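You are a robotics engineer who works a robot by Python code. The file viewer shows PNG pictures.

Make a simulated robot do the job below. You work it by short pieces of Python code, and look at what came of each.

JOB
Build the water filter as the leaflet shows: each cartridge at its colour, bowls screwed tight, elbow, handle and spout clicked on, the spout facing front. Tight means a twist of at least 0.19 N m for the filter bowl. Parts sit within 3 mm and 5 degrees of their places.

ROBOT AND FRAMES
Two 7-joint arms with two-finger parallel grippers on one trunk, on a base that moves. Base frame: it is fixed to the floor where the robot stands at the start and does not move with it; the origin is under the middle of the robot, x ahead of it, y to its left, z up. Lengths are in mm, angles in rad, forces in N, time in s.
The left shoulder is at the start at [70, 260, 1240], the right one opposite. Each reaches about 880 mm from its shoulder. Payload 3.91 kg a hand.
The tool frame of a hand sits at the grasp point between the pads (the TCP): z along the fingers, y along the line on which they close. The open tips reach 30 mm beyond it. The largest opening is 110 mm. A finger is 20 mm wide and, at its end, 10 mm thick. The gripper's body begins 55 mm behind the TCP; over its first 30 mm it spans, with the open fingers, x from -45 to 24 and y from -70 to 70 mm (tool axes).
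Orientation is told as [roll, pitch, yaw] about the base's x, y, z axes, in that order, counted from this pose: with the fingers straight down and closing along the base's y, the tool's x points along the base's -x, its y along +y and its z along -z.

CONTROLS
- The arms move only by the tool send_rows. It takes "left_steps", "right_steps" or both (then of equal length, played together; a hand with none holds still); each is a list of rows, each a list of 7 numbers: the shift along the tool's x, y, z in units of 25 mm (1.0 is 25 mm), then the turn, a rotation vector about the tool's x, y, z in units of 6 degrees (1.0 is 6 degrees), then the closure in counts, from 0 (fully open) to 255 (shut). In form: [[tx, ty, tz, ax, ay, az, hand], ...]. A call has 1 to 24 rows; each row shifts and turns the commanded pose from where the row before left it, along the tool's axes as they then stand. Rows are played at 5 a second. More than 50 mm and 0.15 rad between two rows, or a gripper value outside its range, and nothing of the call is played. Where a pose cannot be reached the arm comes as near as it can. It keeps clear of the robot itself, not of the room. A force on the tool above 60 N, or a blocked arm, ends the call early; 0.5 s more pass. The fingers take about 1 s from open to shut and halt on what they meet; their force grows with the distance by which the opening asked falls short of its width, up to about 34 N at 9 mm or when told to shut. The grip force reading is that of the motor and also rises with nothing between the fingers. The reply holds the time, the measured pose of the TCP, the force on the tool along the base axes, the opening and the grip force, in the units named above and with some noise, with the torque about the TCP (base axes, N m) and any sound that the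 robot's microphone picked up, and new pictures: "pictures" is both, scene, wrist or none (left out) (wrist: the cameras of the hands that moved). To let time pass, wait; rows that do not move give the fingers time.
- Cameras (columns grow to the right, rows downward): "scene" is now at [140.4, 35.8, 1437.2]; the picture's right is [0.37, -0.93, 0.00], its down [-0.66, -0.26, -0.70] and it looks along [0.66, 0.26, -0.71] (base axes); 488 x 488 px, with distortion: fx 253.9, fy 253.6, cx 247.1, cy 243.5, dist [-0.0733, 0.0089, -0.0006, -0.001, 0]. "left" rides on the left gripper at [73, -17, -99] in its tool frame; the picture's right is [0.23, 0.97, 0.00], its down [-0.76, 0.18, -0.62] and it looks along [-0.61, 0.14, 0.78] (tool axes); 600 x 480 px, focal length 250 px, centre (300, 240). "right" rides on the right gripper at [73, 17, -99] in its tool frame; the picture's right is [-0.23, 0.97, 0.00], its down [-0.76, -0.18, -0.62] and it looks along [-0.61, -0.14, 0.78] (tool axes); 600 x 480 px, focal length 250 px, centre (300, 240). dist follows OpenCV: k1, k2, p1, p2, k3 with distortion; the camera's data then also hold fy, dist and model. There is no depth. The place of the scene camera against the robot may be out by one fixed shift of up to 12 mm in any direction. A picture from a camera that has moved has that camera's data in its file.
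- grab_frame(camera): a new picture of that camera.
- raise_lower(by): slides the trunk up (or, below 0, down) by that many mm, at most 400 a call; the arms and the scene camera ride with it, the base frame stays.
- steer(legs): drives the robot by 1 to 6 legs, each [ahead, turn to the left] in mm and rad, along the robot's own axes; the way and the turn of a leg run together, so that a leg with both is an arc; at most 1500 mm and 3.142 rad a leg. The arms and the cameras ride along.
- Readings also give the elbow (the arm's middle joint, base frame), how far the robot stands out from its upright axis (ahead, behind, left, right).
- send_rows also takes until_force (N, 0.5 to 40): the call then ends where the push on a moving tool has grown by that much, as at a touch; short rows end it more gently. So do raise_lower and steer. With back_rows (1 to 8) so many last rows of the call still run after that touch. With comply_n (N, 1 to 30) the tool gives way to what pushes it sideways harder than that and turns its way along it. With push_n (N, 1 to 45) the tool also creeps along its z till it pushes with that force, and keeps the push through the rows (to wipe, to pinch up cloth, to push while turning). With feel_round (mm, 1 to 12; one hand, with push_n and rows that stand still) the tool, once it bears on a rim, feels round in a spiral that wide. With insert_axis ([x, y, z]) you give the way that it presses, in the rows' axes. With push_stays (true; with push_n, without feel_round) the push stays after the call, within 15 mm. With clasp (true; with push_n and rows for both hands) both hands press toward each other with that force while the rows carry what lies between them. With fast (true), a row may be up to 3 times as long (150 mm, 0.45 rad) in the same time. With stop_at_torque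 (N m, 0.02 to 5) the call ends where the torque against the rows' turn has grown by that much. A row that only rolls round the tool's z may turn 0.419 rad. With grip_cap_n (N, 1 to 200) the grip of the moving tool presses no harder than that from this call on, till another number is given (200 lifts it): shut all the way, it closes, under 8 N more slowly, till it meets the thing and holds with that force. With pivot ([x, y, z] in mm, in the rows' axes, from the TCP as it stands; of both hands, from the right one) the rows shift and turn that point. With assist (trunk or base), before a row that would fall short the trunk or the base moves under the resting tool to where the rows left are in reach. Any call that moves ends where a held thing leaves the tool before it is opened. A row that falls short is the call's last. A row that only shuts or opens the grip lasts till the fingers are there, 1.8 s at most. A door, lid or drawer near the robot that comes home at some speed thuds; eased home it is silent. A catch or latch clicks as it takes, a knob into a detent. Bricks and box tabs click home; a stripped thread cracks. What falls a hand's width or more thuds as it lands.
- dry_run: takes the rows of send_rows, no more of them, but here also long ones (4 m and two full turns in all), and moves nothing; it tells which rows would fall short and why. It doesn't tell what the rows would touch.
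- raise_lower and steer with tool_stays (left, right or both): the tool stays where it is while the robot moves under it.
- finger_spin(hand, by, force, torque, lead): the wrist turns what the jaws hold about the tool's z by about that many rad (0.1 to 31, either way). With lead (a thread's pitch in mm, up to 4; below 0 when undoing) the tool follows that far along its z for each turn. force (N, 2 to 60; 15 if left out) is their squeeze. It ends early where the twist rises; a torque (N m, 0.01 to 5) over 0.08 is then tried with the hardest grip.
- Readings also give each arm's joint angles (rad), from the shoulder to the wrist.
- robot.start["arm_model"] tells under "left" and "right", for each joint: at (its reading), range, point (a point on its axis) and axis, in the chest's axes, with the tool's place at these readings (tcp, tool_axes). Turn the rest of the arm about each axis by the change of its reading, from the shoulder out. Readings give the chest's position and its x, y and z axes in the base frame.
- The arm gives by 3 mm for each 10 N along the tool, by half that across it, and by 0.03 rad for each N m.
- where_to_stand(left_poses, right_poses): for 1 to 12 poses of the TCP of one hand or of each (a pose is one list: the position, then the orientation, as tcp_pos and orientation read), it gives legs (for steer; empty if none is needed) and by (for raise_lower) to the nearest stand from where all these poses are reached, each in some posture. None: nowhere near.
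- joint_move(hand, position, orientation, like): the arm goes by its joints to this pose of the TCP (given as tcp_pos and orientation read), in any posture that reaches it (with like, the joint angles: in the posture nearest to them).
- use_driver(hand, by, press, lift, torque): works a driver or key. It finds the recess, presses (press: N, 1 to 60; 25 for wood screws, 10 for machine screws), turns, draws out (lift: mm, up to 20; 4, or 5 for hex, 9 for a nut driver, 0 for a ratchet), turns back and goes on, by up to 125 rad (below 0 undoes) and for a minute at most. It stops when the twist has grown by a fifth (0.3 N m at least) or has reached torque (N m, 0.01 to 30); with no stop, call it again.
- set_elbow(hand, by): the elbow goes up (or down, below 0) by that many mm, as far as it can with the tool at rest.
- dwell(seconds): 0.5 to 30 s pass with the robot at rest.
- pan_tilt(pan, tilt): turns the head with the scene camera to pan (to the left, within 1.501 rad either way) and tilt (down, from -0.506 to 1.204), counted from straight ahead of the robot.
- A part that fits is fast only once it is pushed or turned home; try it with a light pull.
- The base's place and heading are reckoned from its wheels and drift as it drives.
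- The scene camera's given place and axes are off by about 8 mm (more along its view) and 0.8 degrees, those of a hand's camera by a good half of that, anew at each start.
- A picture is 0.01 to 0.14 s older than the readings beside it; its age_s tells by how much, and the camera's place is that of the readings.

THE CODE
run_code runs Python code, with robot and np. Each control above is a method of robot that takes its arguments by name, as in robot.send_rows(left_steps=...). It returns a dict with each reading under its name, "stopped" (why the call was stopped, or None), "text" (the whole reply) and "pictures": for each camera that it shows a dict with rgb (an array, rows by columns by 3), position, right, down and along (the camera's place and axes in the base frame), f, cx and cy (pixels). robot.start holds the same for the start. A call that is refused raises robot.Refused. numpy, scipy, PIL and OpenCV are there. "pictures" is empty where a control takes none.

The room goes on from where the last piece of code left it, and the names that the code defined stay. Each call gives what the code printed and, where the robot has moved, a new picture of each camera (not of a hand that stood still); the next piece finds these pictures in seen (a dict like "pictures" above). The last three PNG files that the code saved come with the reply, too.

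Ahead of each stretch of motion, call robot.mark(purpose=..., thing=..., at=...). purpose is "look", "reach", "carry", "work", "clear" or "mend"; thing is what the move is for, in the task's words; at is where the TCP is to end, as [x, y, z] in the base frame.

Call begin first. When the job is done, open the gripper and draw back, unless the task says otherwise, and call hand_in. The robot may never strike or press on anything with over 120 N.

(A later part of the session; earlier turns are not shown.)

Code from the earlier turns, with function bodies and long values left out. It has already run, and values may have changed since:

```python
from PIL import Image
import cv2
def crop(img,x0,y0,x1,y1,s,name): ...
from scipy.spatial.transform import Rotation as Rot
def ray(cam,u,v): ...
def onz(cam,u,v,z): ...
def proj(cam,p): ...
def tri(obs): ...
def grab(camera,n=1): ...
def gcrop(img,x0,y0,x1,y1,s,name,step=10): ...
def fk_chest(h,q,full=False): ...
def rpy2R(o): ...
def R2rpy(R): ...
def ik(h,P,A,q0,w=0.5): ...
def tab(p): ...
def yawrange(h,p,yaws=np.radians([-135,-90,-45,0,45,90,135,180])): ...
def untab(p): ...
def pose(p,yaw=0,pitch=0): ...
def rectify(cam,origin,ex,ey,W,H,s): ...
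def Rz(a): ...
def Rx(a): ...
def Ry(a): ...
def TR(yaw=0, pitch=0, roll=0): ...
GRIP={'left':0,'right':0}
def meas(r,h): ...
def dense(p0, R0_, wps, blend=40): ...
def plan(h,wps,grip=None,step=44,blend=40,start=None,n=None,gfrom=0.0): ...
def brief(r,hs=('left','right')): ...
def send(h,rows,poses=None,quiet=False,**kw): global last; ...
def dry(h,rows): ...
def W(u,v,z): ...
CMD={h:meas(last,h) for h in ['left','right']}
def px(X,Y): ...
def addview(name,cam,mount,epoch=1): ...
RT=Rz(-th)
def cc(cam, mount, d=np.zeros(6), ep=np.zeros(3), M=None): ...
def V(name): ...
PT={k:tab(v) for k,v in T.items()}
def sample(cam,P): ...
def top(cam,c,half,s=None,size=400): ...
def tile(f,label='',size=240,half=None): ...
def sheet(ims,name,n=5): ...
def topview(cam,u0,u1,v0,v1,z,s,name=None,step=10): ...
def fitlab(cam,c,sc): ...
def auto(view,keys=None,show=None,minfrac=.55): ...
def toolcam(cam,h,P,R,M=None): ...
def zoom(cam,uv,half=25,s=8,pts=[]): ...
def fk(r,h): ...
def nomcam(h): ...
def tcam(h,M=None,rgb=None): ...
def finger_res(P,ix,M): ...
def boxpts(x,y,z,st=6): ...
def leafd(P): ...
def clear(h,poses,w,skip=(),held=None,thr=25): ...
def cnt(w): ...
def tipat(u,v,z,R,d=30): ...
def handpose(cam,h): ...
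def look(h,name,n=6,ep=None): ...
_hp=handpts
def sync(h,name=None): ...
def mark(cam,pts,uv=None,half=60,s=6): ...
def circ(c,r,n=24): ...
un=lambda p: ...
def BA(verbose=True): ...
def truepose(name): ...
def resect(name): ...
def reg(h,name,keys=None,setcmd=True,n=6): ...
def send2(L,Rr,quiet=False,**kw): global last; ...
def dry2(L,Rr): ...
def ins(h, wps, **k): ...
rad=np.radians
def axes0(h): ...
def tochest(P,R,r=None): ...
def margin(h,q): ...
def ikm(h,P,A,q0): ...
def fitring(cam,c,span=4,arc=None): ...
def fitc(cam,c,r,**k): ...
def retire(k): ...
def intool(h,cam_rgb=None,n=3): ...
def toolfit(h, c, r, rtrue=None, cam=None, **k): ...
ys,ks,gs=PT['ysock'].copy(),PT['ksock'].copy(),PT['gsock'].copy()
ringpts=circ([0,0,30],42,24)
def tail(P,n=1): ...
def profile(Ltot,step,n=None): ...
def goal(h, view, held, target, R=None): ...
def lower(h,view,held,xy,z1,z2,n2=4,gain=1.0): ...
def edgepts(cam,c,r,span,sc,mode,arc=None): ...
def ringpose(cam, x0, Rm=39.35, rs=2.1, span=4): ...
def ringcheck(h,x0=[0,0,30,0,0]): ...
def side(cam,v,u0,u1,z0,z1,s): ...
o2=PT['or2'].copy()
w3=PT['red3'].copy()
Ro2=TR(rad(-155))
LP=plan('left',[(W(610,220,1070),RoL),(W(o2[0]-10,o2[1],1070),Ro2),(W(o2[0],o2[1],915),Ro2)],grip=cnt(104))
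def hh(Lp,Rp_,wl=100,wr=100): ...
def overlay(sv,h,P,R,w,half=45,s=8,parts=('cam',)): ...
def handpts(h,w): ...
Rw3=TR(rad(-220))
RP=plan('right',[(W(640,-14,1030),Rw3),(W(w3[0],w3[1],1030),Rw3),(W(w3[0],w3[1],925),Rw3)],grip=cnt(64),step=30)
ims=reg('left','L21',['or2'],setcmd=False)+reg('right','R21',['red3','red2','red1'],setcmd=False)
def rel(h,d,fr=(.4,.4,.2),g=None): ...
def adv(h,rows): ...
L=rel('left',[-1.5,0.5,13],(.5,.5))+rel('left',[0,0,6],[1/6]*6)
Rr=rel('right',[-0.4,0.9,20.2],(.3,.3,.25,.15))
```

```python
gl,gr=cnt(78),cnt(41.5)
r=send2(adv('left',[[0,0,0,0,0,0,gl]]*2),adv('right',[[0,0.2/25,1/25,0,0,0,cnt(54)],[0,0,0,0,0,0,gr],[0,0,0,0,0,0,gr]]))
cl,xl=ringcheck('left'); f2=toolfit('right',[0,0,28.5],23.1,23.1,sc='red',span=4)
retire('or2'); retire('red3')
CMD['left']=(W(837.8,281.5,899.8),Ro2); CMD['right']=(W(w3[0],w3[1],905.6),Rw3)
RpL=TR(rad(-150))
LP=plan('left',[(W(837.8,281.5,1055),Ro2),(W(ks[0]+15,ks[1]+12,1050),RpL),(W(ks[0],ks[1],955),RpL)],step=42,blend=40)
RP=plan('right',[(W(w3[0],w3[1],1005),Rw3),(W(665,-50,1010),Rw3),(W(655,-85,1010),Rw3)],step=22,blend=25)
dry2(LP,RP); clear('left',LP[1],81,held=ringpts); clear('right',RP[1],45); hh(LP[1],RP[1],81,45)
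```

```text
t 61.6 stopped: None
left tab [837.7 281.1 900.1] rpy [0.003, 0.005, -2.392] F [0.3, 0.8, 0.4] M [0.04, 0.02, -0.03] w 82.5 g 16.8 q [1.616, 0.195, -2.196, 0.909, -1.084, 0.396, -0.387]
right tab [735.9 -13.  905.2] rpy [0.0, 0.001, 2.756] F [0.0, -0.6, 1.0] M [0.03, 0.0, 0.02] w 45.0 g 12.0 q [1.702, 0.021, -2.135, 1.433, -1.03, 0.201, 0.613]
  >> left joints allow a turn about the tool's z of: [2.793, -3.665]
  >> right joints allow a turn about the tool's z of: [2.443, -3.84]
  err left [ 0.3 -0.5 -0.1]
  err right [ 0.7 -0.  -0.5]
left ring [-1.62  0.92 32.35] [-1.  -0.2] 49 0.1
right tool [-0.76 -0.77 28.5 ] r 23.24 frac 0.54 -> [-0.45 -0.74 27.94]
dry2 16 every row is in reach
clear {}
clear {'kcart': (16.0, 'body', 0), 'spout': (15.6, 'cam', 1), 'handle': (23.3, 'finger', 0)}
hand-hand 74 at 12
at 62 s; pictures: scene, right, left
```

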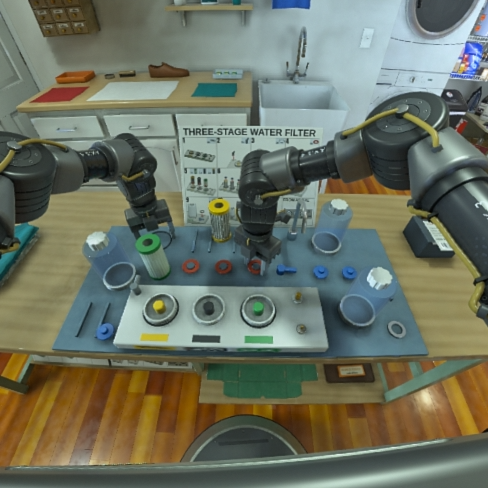

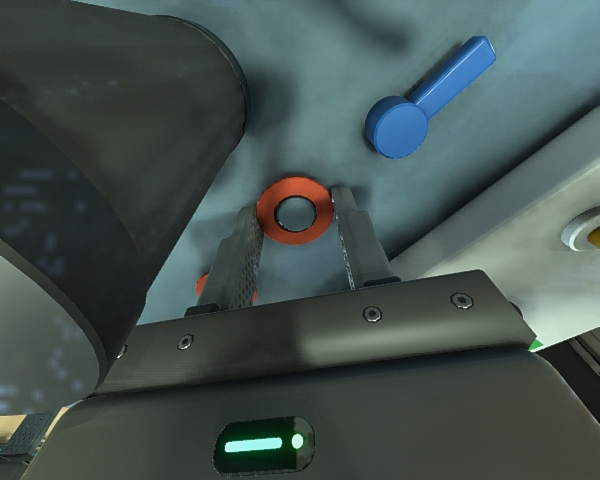

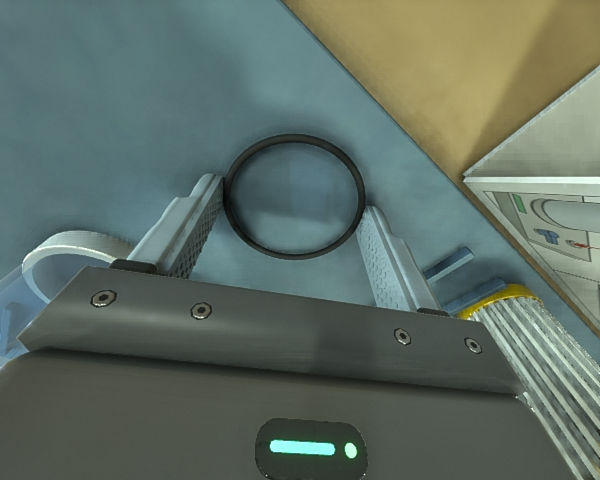

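```python
def grab(camera,n=1):
    robot.grab_frame(camera=camera)
    fr=[robot.grab_frame(camera=camera)['pictures'][camera] for i in range(n)]
    c=dict(fr[-1]); c['rgb']=np.clip(np.mean([f['rgb'].astype(float) for f in fr],0)+.5,0,255).astype(np.uint8)
    return c
robot.mark(purpose='carry',thing='O-ring',at=list(map(float,W(ks[0],ks[1],936))))
r=send2(LP,RP)
ims=reg('left','L22',['ksock','gsock','red2','red1'],setcmd=False)
cl,xl=ringcheck('left'); P,R=truepose('L22'); s=R.T@(W(*ks)-P); print('neck by map',np.round(s,2))
f=toolfit('left',s,32.3,32.3,cam=cl,span=2,sc='lum',mode='out'); g=toolfit('left',s-[0,0,7],11.6,None,cam=cl,span=2,sc='dark',arc=[(95,265)])
f2=toolfit('right',[0,0,28.5],23.1,23.1,sc='red',span=4)
sheet([tile(f,'neck',500),tile(g,'peg',500),tile(f2,'washer',500)],'a.png',3)
```

```text
t 65.2 stopped: None
left tab [591.6  97.3 950.9] rpy [-0.002, 0.005, -2.309] F [-0.3, -0.9, 0.5] M [0.03, 0.0, 0.01] w 82.5 g 16.7 q [1.789, 0.112, -1.955, 2.058, -1.159, 0.026, 0.806]
right tab [ 653.   -83.5 1008.2] rpy [0.0, 0.001, 2.756] F [-0.1, 0.4, 0.1] M [0.01, 0.02, -0.01] w 45.0 g 12.6 q [1.932, 0.284, -1.977, 2.009, -1.157, 0.188, 0.874]
  >> left joints allow a turn about the tool's z of: [3.84, -2.094]
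  >> right joints allow a turn about the tool's z of: [2.094, -4.014]
  err left [-1.6 -0.8 -4.1]
  err right [-2.   1.5 -1.8]
L22 cam-cmd [-3.3 -2.7 -2.5] [ 2.4 -1.2 -1.2] read-cmd [-1.6 -0.8 -4.1] fk-cmd [-2.3 -1.7 -3.7]
L22 {'ksock': [-2.05, -2.07, 32.56, 0.83]}
L22 resect 1 [ 1.   2.1 -0.7] [ 0.6 -0.4 -0. ] res 0.4
 true [592.4  96.8 951.8] vs plan [-0.8 -1.3 -3.2] [ 2.8 -1.7 -2.2]
left ring [-0.7   0.05 29.99] [-0.1  0. ] 60 0.08
neck by map [ 1.27 -0.65 34.84]
left tool [ 1.29 -0.57 34.84] r 32.40 frac 0.84 -> [ 1.43 -0.68 34.37]
left tool [ 0.28 -0.69 27.84] r 11.29 frac 0.93 -> [ 0.18 -0.76 27.79]
right tool [-0.97 -1.09 28.5 ] r 23.30 frac 0.43 -> [-0.47 -1.01 27.63]
at 65 s; pictures: scene, right, left, a.png
```

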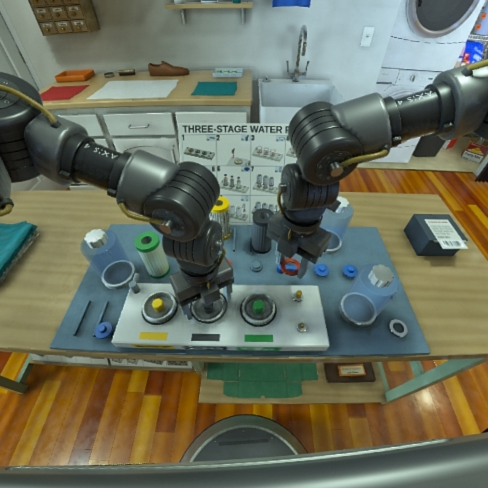

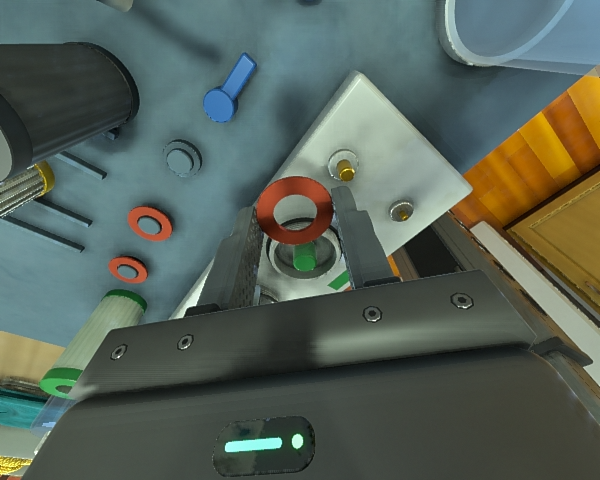

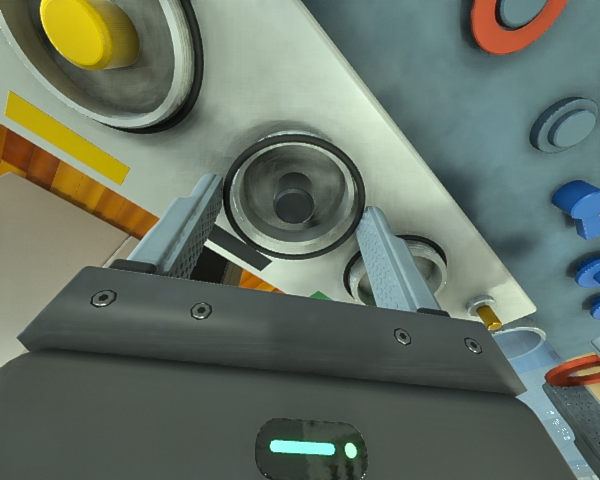

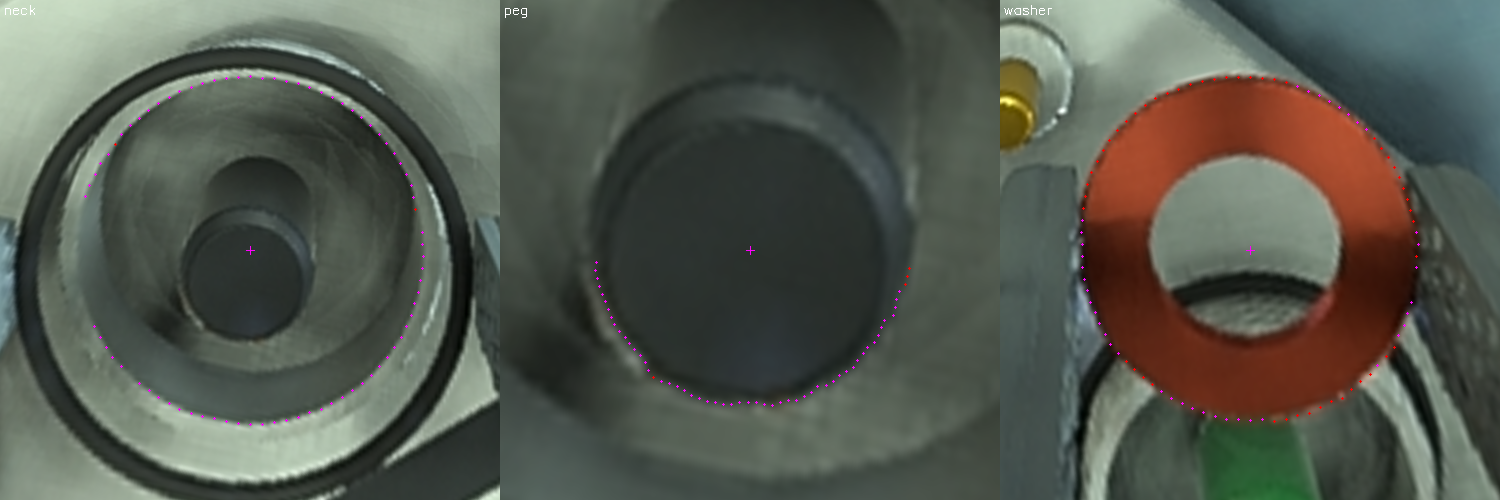

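```python
r=send('left',*adv('left',rel('left',[2.0,-0.65,1.0],(.7,.3))))
cl,xl=ringcheck('left'); f=toolfit('left',[-0.5,0,33.6],32.3,32.3,cam=cl,span=2,sc='lum',mode='out')
```

```text
t 65.9 stopped: None
left tab [592.1  99.5 949.6] rpy [-0.002, 0.005, -2.309] F [0.1, -0.2, -1.1] M [-0.05, 0.0, -0.03] w 82.5 g 16.7 q [1.789, 0.115, -1.957, 2.053, -1.159, 0.028, 0.798]
  >> left joints allow a turn about the tool's z of: [3.84, -2.094]
  err [-2.5 -0.1 -4.4] [ 0.005 -0.002 -0.001]
left ring [-7.400e-01  3.000e-02  3.012e+01] [-0.2 -0.1] 67 0.1
left tool [-0.99 -0.28 33.6 ] r 32.16 frac 0.89 -> [-1.4  -0.3  34.11]
at 66 s; pictures: scene
```

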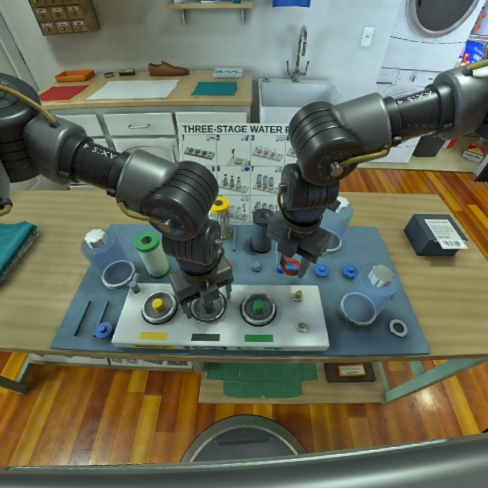

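```python
r=send('left',*adv('left',rel('left',[-0.25,-0.25,13],[1/5]*5)),until_force=4)
cl,xl=ringcheck('left'); Image.fromarray(zoom(cl,(295,200),90,4)).save('a.png')
```

```text
t 67.3 stopped: None
left tab [593.3  98.7 938.4] rpy [-0.002, 0.005, -2.309] F [-0.1, -1.0, 0.0] M [0.01, -0.02, 0.02] w 82.5 g 17.2 q [1.761, 0.112, -1.97, 2.04, -1.154, 0.0, 0.787]
  >> left joints allow a turn about the tool's z of: [3.84, -2.269]
  err [-1.  -1.  -2.6] [ 0.005 -0.002 -0.001]
left ring [-0.98  0.11 28.07] [-4.5 -2. ] 43 0.12
at 67 s; pictures: scene, left, a.png
```

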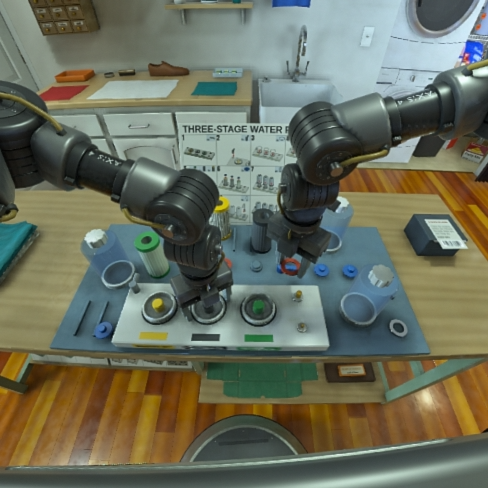

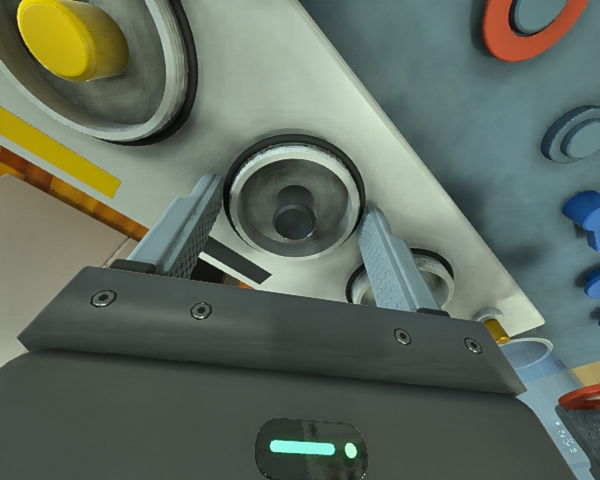

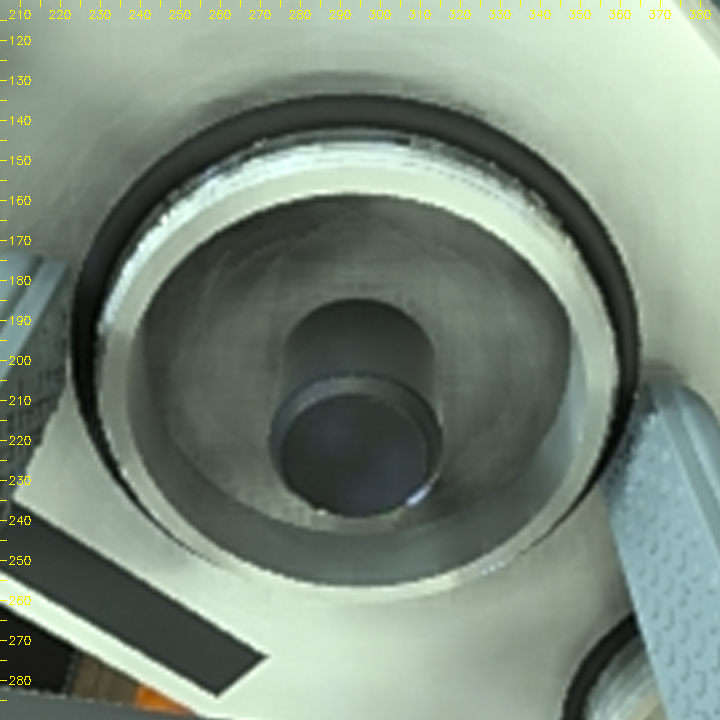

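```python
def delay(h,P,n,g=None):
    g=GRIP[h] if g is None else g
    return ([[0,0,0,0,0,0,float(g)]]*n+P[0],[CMD[h]]*n+P[1])
CMD['left']=(W(593.2,98.2,938.4),CMD['left'][1]); CMD['right']=(CMD['right'][0]+W(-1.2,.8,-1.5),CMD['right'][1])
w1=PT['red1'].copy(); w2=PT['red2'].copy()
Rw1=TR(rad(-52))
clear('left',[(W(w1[0],w1[1],905.5),Rw1)],64)
GRIP['left']=cnt(96)
LP=plan('left',[(W(593,98,985),RpL),(W(650,135,1030),TR(rad(-95))),(W(w1[0],w1[1],1010),Rw1),(W(w1[0],w1[1],925),Rw1)],grip=cnt(64),gfrom=.3)
LP=delay('left',LP,1)
RP=delay('right',plan('right',[(W(gs[0]+3,gs[1]-4,995),Rw3),(W(gs[0],gs[1],960),Rw3)],step=24),8)
dry2(LP,RP); clear('left',LP[1],80); clear('right',RP[1],45); hh(LP[1],RP[1],96,45)
ins('left',[(W(w1[0],w1[1],1010),Rw1),(W(w1[0],w1[1],905),Rw1),(W(w1[0],w1[1],1000),Rw1),(W(594,210,1000),TR(rad(-90))),(W(594,210,945),TR(rad(-90)))])
```

```text
clear {'gcart': (20.2, 'body', 0)}
dry2 20 every row is in reach
clear {'gcart': (20.2, 'body', 19)}
clear {}
hand-hand 70 at 10
left every row is in reach
at 67 s; pictures: scene
```

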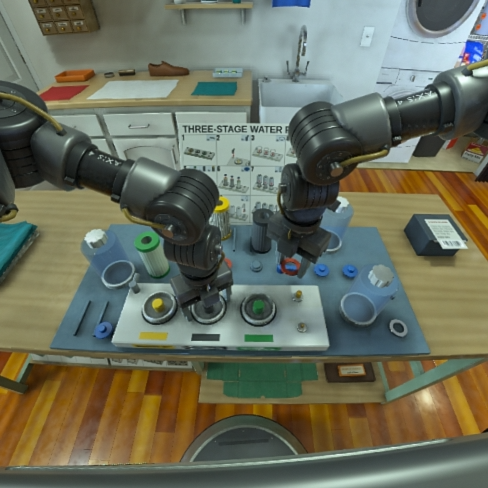

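```python
robot.mark(purpose='reach',thing='washers',at=list(map(float,W(w1[0],w1[1],905.5))))
r=send2(LP,RP)
ims=reg('left','L23',['red1','red2'],setcmd=False)+reg('right','R23',['gsock','red2','red1'],setcmd=False)
fl=toolfit('left',[0,0,48],23.1,23.1,sc='red',span=4)
cr=intool('right'); P,R=truepose('R23'); s=R.T@(W(*gs)-P); print('neck by map',np.round(s,2))
f=toolfit('right',s,32.3,32.3,cam=cr,span=2,sc='lum',mode='out'); fw=toolfit('right',[0,0,28],12.6,12.6,cam=cr,sc='red',mode='out',span=3)
sheet([tile(f,'neck',600),tile(fw,'washer',600,half=30)],'a.png',3)
```

```text
t 72.1 stopped: None
left tab [737.  166.2 926.1] rpy [0.005, 0.0, -0.599] F [-0.5, 0.2, 0.0] M [-0.01, 0.0, 0.0] w 64.4 g 0.0 q [1.703, 0.213, -2.009, 1.51, -1.168, 0.148, 1.906]
right tab [591.8 -14.  961.4] rpy [0.0, 0.001, 2.756] F [0.0, 0.5, -0.2] M [0.01, 0.02, 0.01] w 45.0 g 12.2 q [1.829, 0.07, -1.962, 2.059, -1.127, 0.058, 1.133]
  >> left joints allow a turn about the tool's z of: [5.061, -1.222]
  >> right joints allow a turn about the tool's z of: [1.92, -4.189]
  err left [-1.9 -0.2  1.1]
  err right [-0.2 -0.1  1.4]
L23 cam-cmd [-2.6 -1.7  1.4] [ 0.3 -5.1  0.2] read-cmd [-1.9 -0.2  1.1] fk-cmd [-2.1 -2.2  0.5]
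L23 {'red1': [0.24, -1.99, 23.13, 1.0]}
L23 resect 1 [-0.6  1.6 -0.3] [0.5 0.3 0.2] res 0.2
 true [737.  166.1 926. ] vs plan [-1.9 -0.2  1. ] [ 0.8 -5.  -0.6]
R23 cam-cmd [-0.1 -1.1  1.4] [-0.2 -0.4  1.5] read-cmd [-0.2 -0.1  1.4] fk-cmd [-0.8 -0.9  0.6]
R23 {'red2': [0.03, -0.21, 23.3, 0.96], 'red1': [-0.72, 0.13, 24.11, 0.6]}
R23 resect 2 [-0.1  0.2 -0.1] [ 0.1  0.1 -0.4] res 1.2
 true [592.6 -15.3 961.5] vs plan [ 0.6 -1.3  1.5] [-0.  -0.3  0.1]
left tool [-0.32  1.35 48.  ] r 22.90 frac 1.00 -> [-1.07  1.41 49.22]
neck by map [-1.28 -0.64 44.63]
right tool [-1.91 -0.3  44.63] r 32.61 frac 0.54 -> [-1.33 -0.21 43.5 ]
right tool [-0.51 -0.27 28.  ] r 12.60 frac 0.82 -> [-0.7  -0.37 28.26]
at 72 s; pictures: scene, right, left, a.png
```

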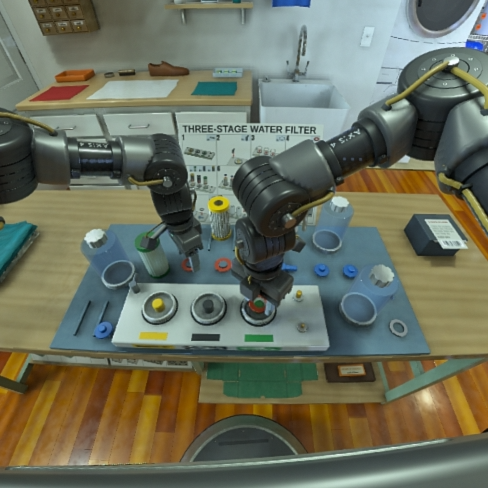

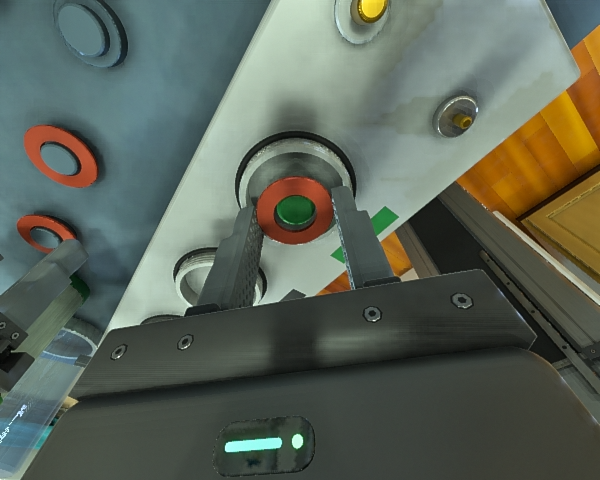

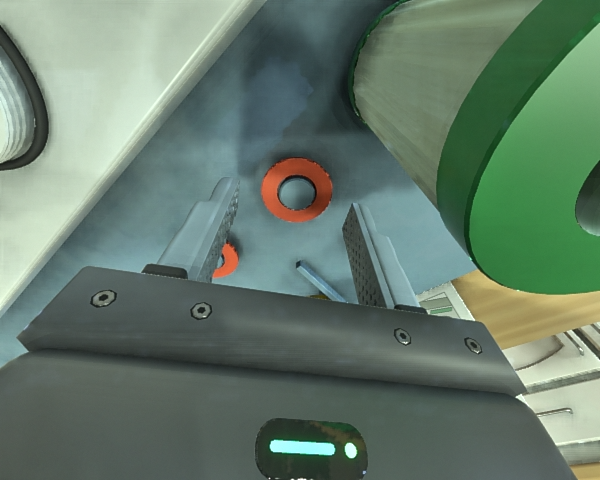

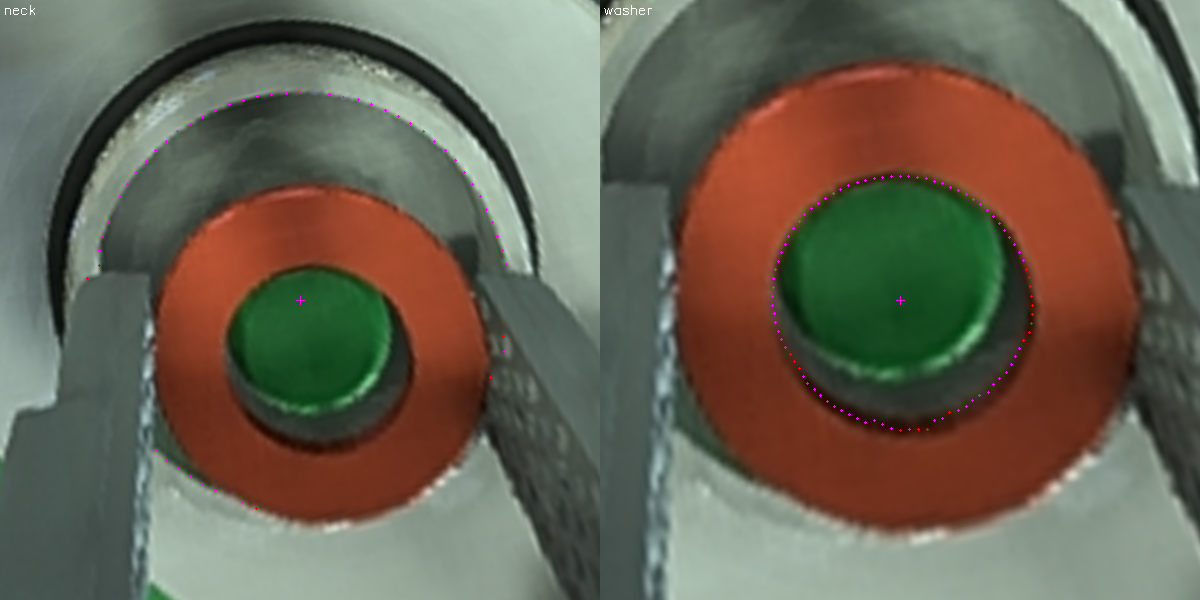

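```python
robot.mark(purpose='carry',thing='washers',at=list(map(float,W(gs[0],gs[1],950))))
L=rel('left',[-0.8,1.3,20.6],(.22,.22,.22,.2,.14))
Rr=rel('right',[-1.1,-0.3,2.5],(.6,.4))+rel('right',[0,0,8.3],(.3,.3,.25,.15))
r=send2(adv('left',L),adv('right',Rr),until_force=3)
fl=toolfit('left',[0,0,28.5],23.1,23.1,sc='red',span=4)
cr=intool('right'); f=toolfit('right',[0,0,33.3],32.3,32.3,cam=cr,span=2,sc='lum',mode='out'); fw=toolfit('right',[0,0,28],23.1,23.1,cam=cr,sc='red',span=3)
Image.fromarray(zoom(cr,(295,205),70,6)).save('a.png')
```

```text
t 73.8 stopped: None
left tab [740.3 168.6 906.4] rpy [0.004, -0.003, -0.594] F [0.8, -0.7, 0.1] M [-0.04, 0.01, -0.02] w 64.4 g 0.1 q [1.676, 0.206, -2.044, 1.48, -1.129, 0.138, 1.892]
right tab [591.4 -13.5 948.9] rpy [0.0, 0.001, 2.756] F [-0.5, 0.6, 0.6] M [-0.01, -0.02, 0.02] w 45.0 g 12.2 q [1.803, 0.063, -1.976, 2.047, -1.124, 0.033, 1.126]
  >> left joints allow a turn about the tool's z of: [5.061, -1.222]
  >> right joints allow a turn about the tool's z of: [1.92, -4.189]
  err left [-0.1  2.1  2. ]
  err right [ 0.  -0.5 -0.3]
left tool [-1.   -2.78 28.5 ] r 22.90 frac 0.88 -> [-1.75 -2.76 29.54]
right tool [-0.09  0.33 33.3 ] r 32.38 frac 0.70 -> [-0.06  0.29 33.18]
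right tool [-0.6  -0.87 28.  ] r 23.26 frac 0.43 -> [-0.23 -0.83 27.34]
at 74 s; pictures: scene, right, left, a.png
```

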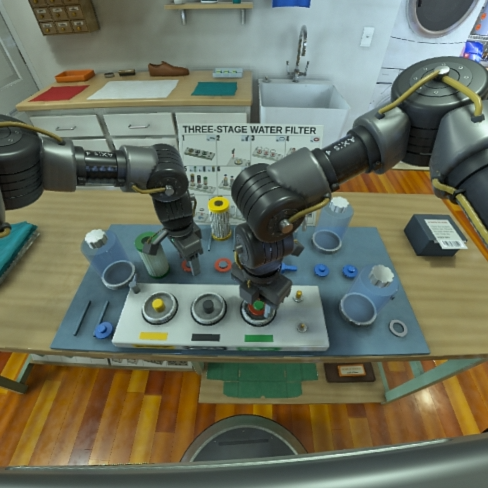

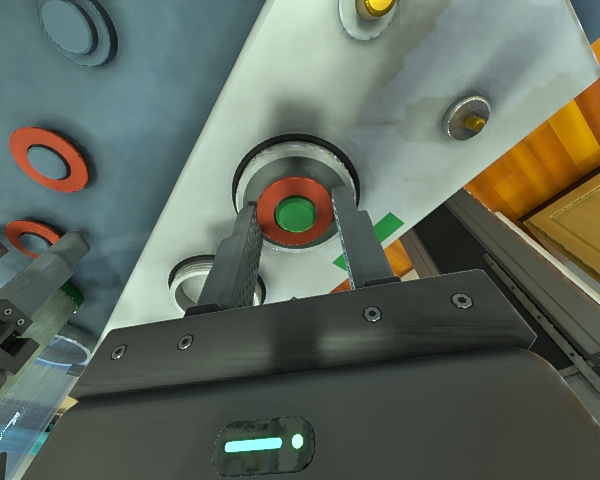

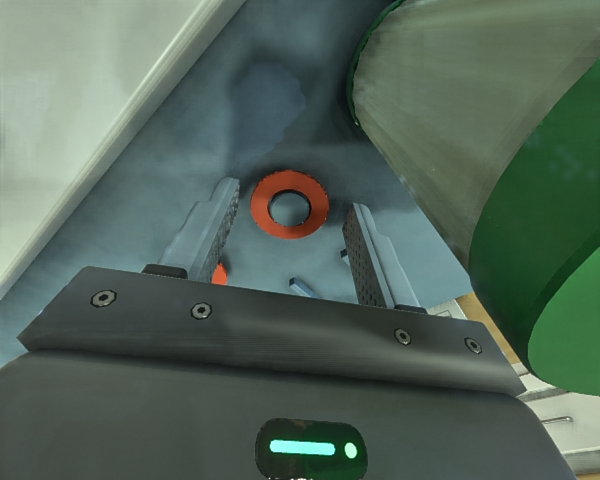

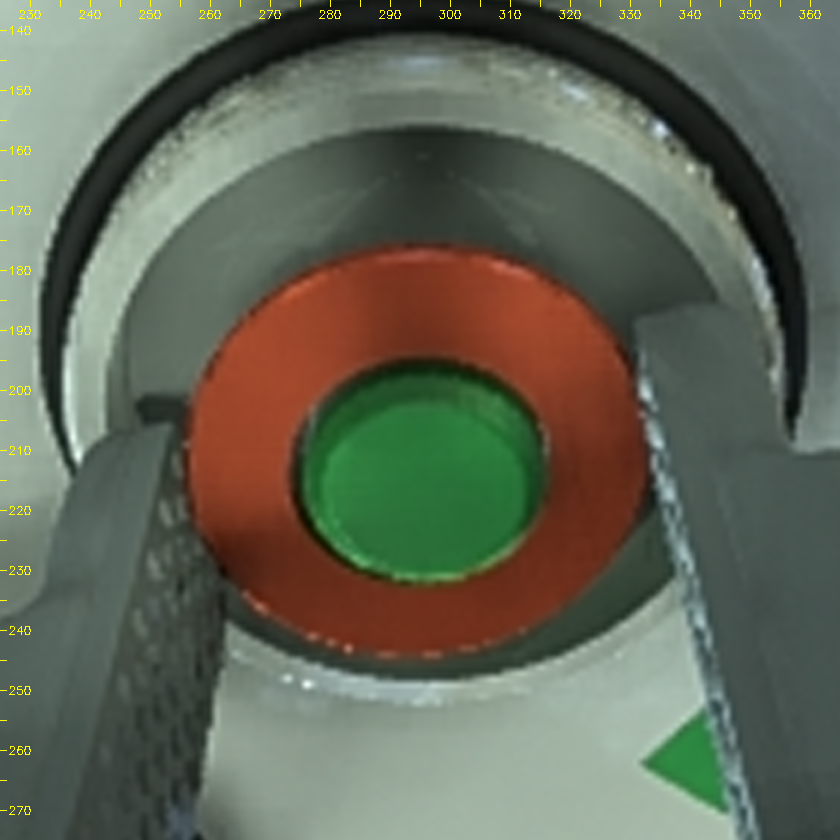

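```python
L=rel('left',[-1.2,-2.3,1.1],(.6,.4),g=cnt(56))
Rr=[[0,0,0,0,0,0,cnt(58)]]*2
r=send2(adv('left',L),adv('right',Rr))
fl=toolfit('left',[0,0,28.5],23.1,23.1,sc='red',span=4)
cr=intool('right'); fw=toolfit('right',[0,0,45.5],23.1,23.1,cam=cr,sc='red',span=4)
Image.fromarray(zoom(cr,(295,205),70,6)).save('a.png')
```

```text
t 74.5 stopped: None
left tab [739.5 165.7 904.6] rpy [0.004, -0.003, -0.594] F [0.4, 0.2, -0.1] M [-0.04, 0.03, -0.01] w 56.5 g 0.1 q [1.672, 0.199, -2.044, 1.475, -1.127, 0.136, 1.894]
right tab [591.7 -13.5 948.6] rpy [0.0, 0.001, 2.756] F [-0.3, -0.4, 0.6] M [-0.03, 0.0, -0.03] w 57.9 g 0.1 q [1.803, 0.063, -1.976, 2.046, -1.124, 0.033, 1.124]
  >> left joints allow a turn about the tool's z of: [5.061, -1.222]
  >> right joints allow a turn about the tool's z of: [1.92, -4.189]
  err left [0.1 1.5 1.3]
  err right [ 0.3 -0.5 -0.6]
left tool [-0.52 -0.79 28.5 ] r 23.26 frac 0.86 -> [-0.1  -0.95 27.6 ]
right tool [-0.07  0.12 45.5 ] r 23.07 frac 0.73 -> [-0.34 -0.   45.92]
at 75 s; pictures: scene, right, left, a.png
```

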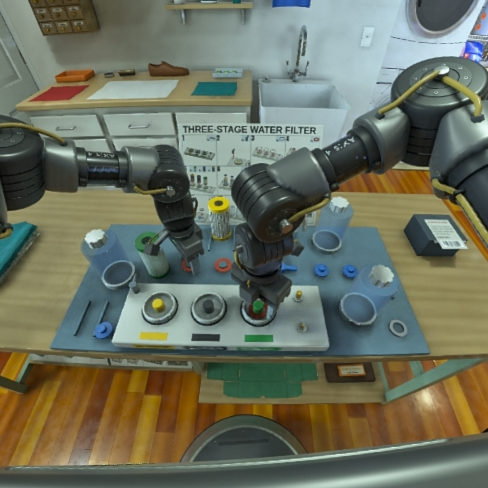

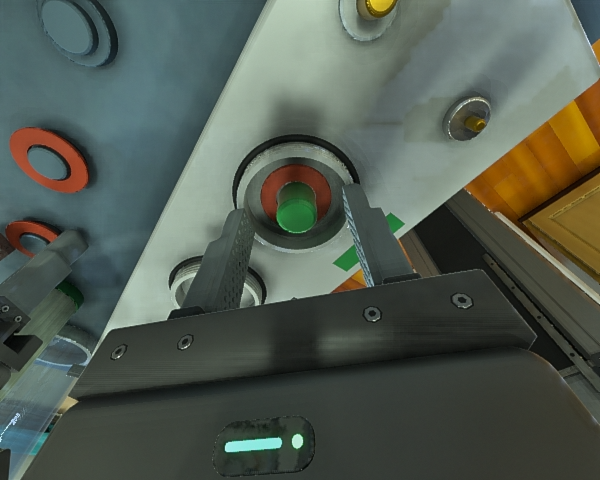

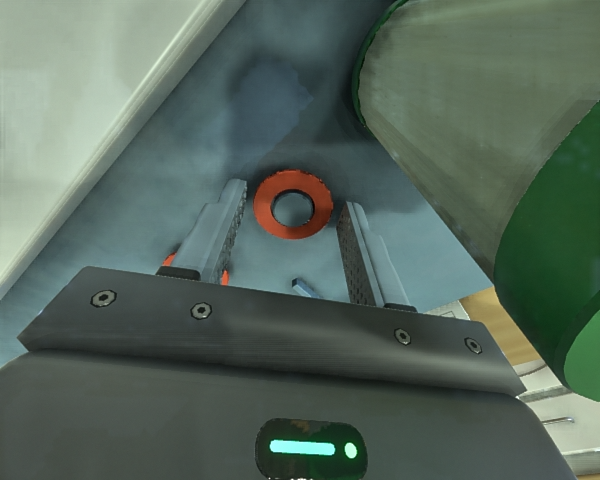

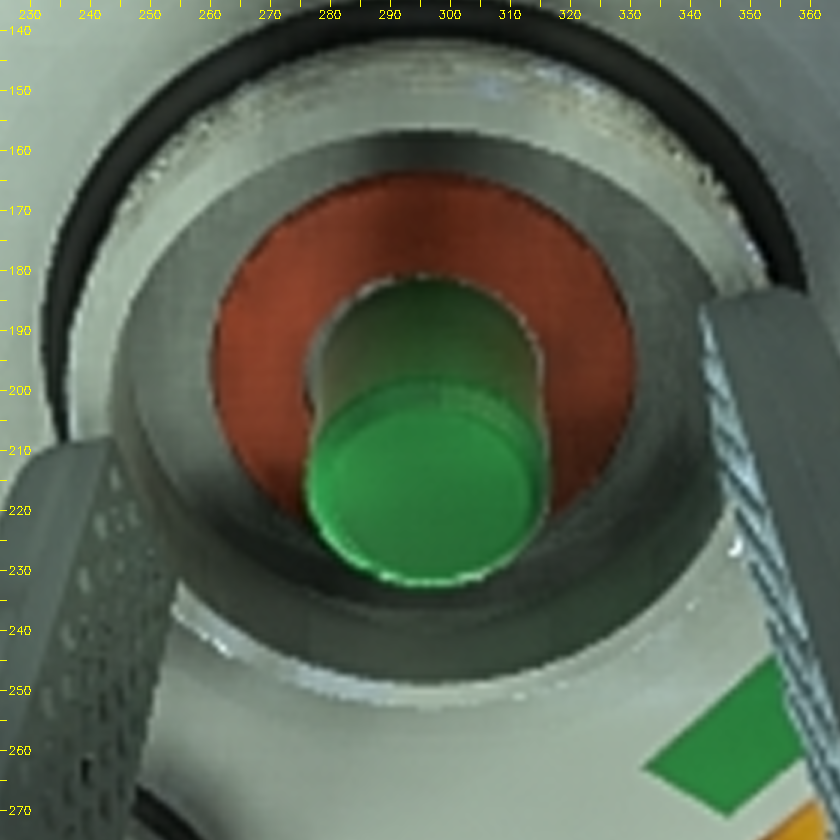

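```python
retire('red1')
g=cnt(41.5)
r=send('left',*adv('left',[[0,-0.5/25,0,0,0,0,g],[0,0,0,0,0,0,g]]))
CMD['left']=(W(w1[0],w1[1],904.9),Rw1); CMD['right']=(W(gs[0],gs[1],949.8),Rw3)
Rw2=TR(rad(-202)); RyL=TR(rad(-70))
LP=plan('left',[(W(w1[0],w1[1],985),Rw1),(W(ys[0]+20,ys[1]-6,1000),RyL),(W(ys[0],ys[1],960),RyL)],step=34,blend=30)
RP=delay('right',plan('right',[(W(gs[0]+5,gs[1],1000),Rw3),(W(w2[0]-15,w2[1]-10,1005),Rw2),(W(w2[0],w2[1],925),Rw2)],step=36,blend=30,grip=cnt(62)),2)
dry2(LP,RP); clear('left',LP[1],45); clear('right',RP[1]+[(W(w2[0],w2[1],905),Rw2)],62); hh(LP[1],RP[1],45,62)
```

```text
t 75.5 stopped: None
left tab [739.6 165.6 904.4] rpy [0.004, -0.003, -0.594] F [-0.3, 0.0, -0.8] M [0.01, 0.03, -0.04] w 45.0 g 12.6 q [1.67, 0.199, -2.044, 1.475, -1.127, 0.136, 1.894]
  >> left joints allow a turn about the tool's z of: [5.061, -1.222]
  err [0.6 1.7 1.1] [ 0.002 -0.005  0.004]
dry2 13 every row is in reach
clear {'gcart': (14.1, 'finger', 4)}
clear {'kcart': (21.6, 'cam', 13)}
hand-hand 45 at 6
at 76 s; pictures: scene, left
```

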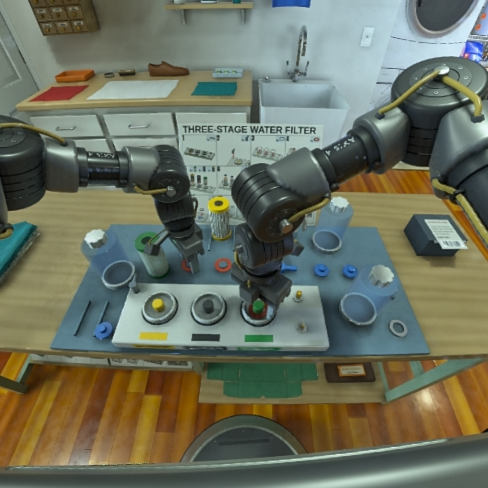

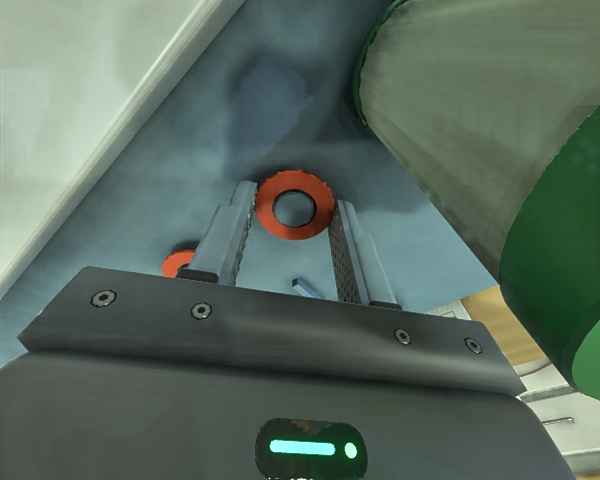

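```python
LP=plan('left',[(W(w1[0],w1[1],985),Rw1),(W(660,165,1003),TR(rad(-60))),(W(ys[0],ys[1],1000),RyL),(W(ys[0],ys[1],960),RyL)],step=36,blend=30)
RP=delay('right',plan('right',[(W(gs[0]+5,gs[1],1000),Rw3),(W(w2[0]-15,w2[1]-10,1005),Rw2),(W(w2[0],w2[1],925),Rw2)],step=36,blend=30,grip=cnt(62)),3)
dry2(LP,RP); clear('left',LP[1],45); hh(LP[1],RP[1],45,62)
robot.mark(purpose='carry',thing='washers',at=list(map(float,W(ys[0],ys[1],950))))
r=send2(tail(LP),tail(RP))
ims=reg('left','L24',['ysock','ksock','klab'],setcmd=False)+reg('right','R24',['red2'],setcmd=False)
fr=toolfit('right',[0,0,48],23.1,23.1,sc='red',span=4)
cl=intool('left'); P,R=truepose('L24'); s=R.T@(W(*ys)-P); print('neck by map',np.round(s,2))
f=toolfit('left',s,32.3,32.3,cam=cl,span=2,sc='lum',mode='out'); fw=toolfit('left',[0,0,28],12.6,12.6,cam=cl,sc='red',mode='out',span=3)
sheet([tile(f,'neck',600),tile(fw,'washer',600,half=30)],'a.png',3)
```

```text
dry2 14 every row is in reach
clear {'gcart': (20.2, 'body', 0)}
hand-hand 53 at 6
t 78.7 stopped: None
left tab [594.9 209.5 959. ] rpy [0.003, -0.005, -0.906] F [0.3, 0.3, 0.0] M [0.01, 0.03, 0.02] w 45.2 g 12.2 q [1.794, 0.438, -1.963, 2.201, -1.211, -0.014, 2.019]
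right tab [738.3  77.3 925.5] rpy [-0.001, 0.003, 3.067] F [-0.5, 0.9, -0.1] M [0.03, 0.01, -0.02] w 62.1 g 0.0 q [1.738, -0.218, -2.147, 1.187, -1.051, 0.37, 0.325]
  >> left joints allow a turn about the tool's z of: [5.061, -0.873]
  >> right joints allow a turn about the tool's z of: [2.793, -3.665]
  err left [ 0.4 -0.6 -1. ]
  err right [0.4 0.8 0.5]
L24 cam-cmd [-0.3 -1.1  0. ] [-4.9 -7.2  4.3] read-cmd [ 0.4 -0.6 -1. ] fk-cmd [-0.5 -1.7 -0.8]
L24 {'klab': [0.1, -2.5, 15.8, 60.0]}
L24 resect 1 [-0.6  1.  -0.8] [ 0.8  0.3 -0.2] res 0.3
 true [594.7 210.  959.1] vs plan [ 0.2 -0.1 -0.9] [-4.  -7.2  3.2]
R24 cam-cmd [1.5 0.9 1.3] [ 0.8 -1.9  0.5] read-cmd [0.4 0.8 0.5] fk-cmd [-0.   0.5  0.9]
R24 {'red2': [0.13, -1.0, 23.1, 1.0]}
R24 resect 1 [-0.3  0.8  0.2] [ 0.3  0.1 -0.1] res 0.1
 true [740.1  77.7 926.7] vs plan [2.2 1.2 1.7] [ 1.1 -1.9 -0.6]
right tool [-0.76  2.34 48.  ] r 22.91 frac 0.99 -> [-1.56  2.11 49.42]
neck by map [ 0.44 -0.41 42.12]
left tool [ 0.11 -0.15 42.12] r 32.32 frac 0.56 -> [ 0.06 -0.22 41.98]
left tool [ 0.61  0.31 28.  ] r 12.74 frac 0.47 -> [ 1.35  0.08 26.55]
at 79 s; pictures: scene, right, left, a.png
```

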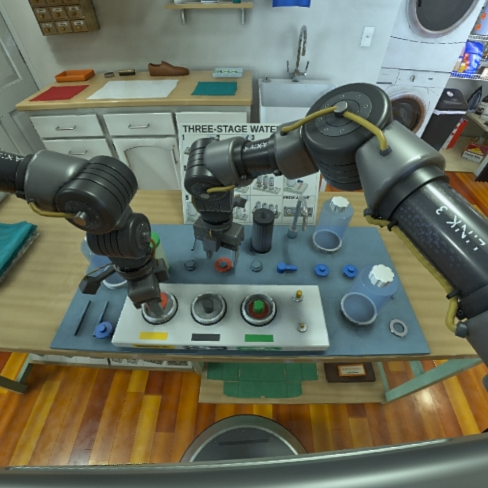

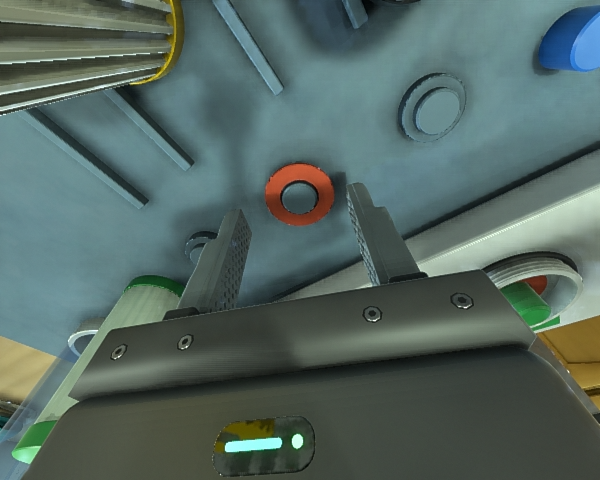

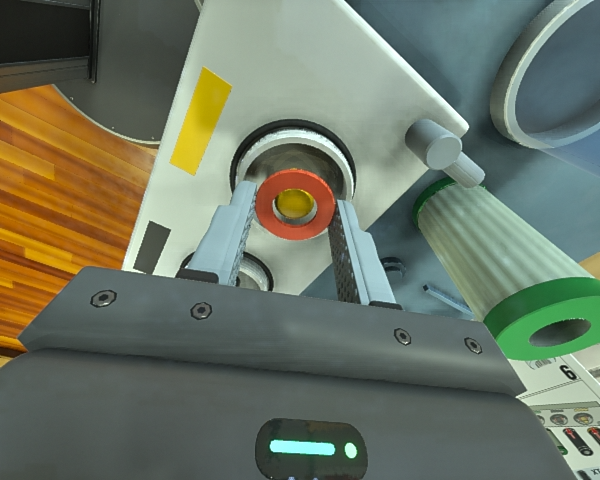

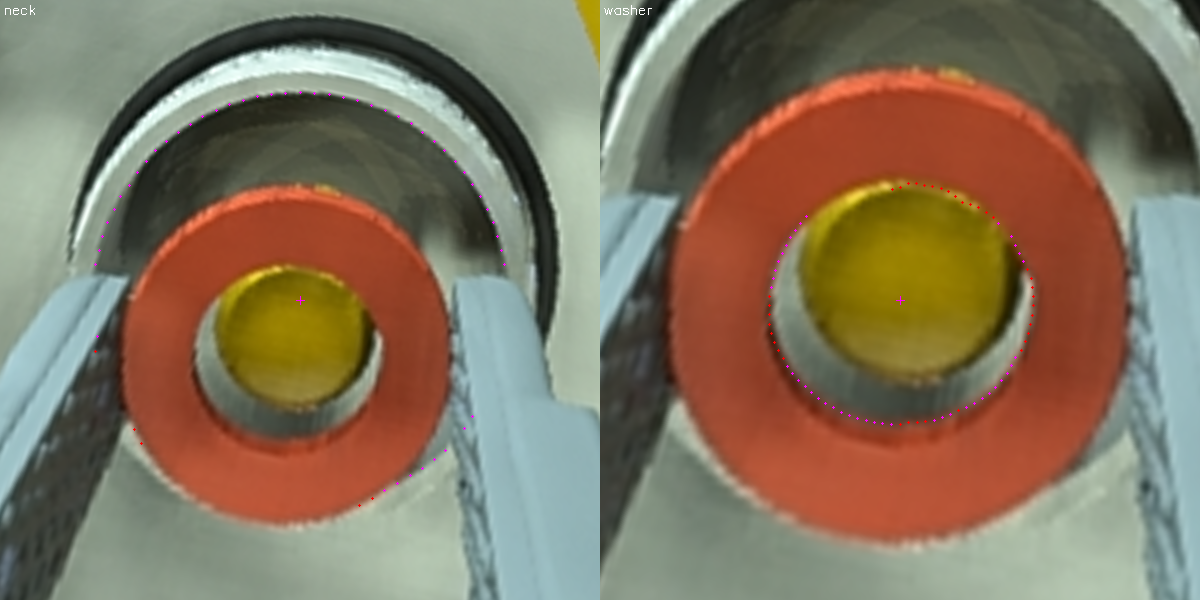

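```python
L=rel('left',[0.2,-0.2,8.8],(.25,.25,.25,.15,.1))
Rr=rel('right',[-0.9,1.6,20.8],(.22,.22,.22,.2,.14))
r=send2(adv('left',L),adv('right',Rr),until_force=3)
fr=toolfit('right',[0,0,28.5],23.1,23.1,sc='red',span=4)
cl=intool('left'); f=toolfit('left',[0,0,33.3],32.3,32.3,cam=cl,span=2,sc='lum',mode='out')
Image.fromarray(zoom(cl,(295,205),70,6)).save('a.png')
```

```text
t 80.2 stopped: None
left tab [593.3 209.7 950.9] rpy [0.007, -0.006, -0.907] F [0.1, -0.3, 0.3] M [0.01, -0.02, 0.0] w 45.2 g 12.0 q [1.782, 0.436, -1.969, 2.199, -1.21, -0.03, 2.018]
right tab [735.2  75.6 904.2] rpy [-0.001, 0.004, 3.067] F [-0.6, 0.4, 0.0] M [0.0, 0.01, -0.01] w 62.1 g 0.0 q [1.705, -0.215, -2.159, 1.19, -1.033, 0.339, 0.33]
  >> left joints allow a turn about the tool's z of: [4.887, -0.873]
  >> right joints allow a turn about the tool's z of: [2.967, -3.665]
  err left [-1.  -0.5 -0.3]
  err right [-1.2  0.3  0. ]
right tool [-0.2  -1.75 28.5 ] r 23.36 frac 0.86 -> [ 0.49 -1.61 27.32]
left tool [ 0.41 -0.32 33.3 ] r 32.02 frac 0.71 -> [-0.34 -0.27 34.4 ]
at 80 s; pictures: scene, right, left, a.png
```

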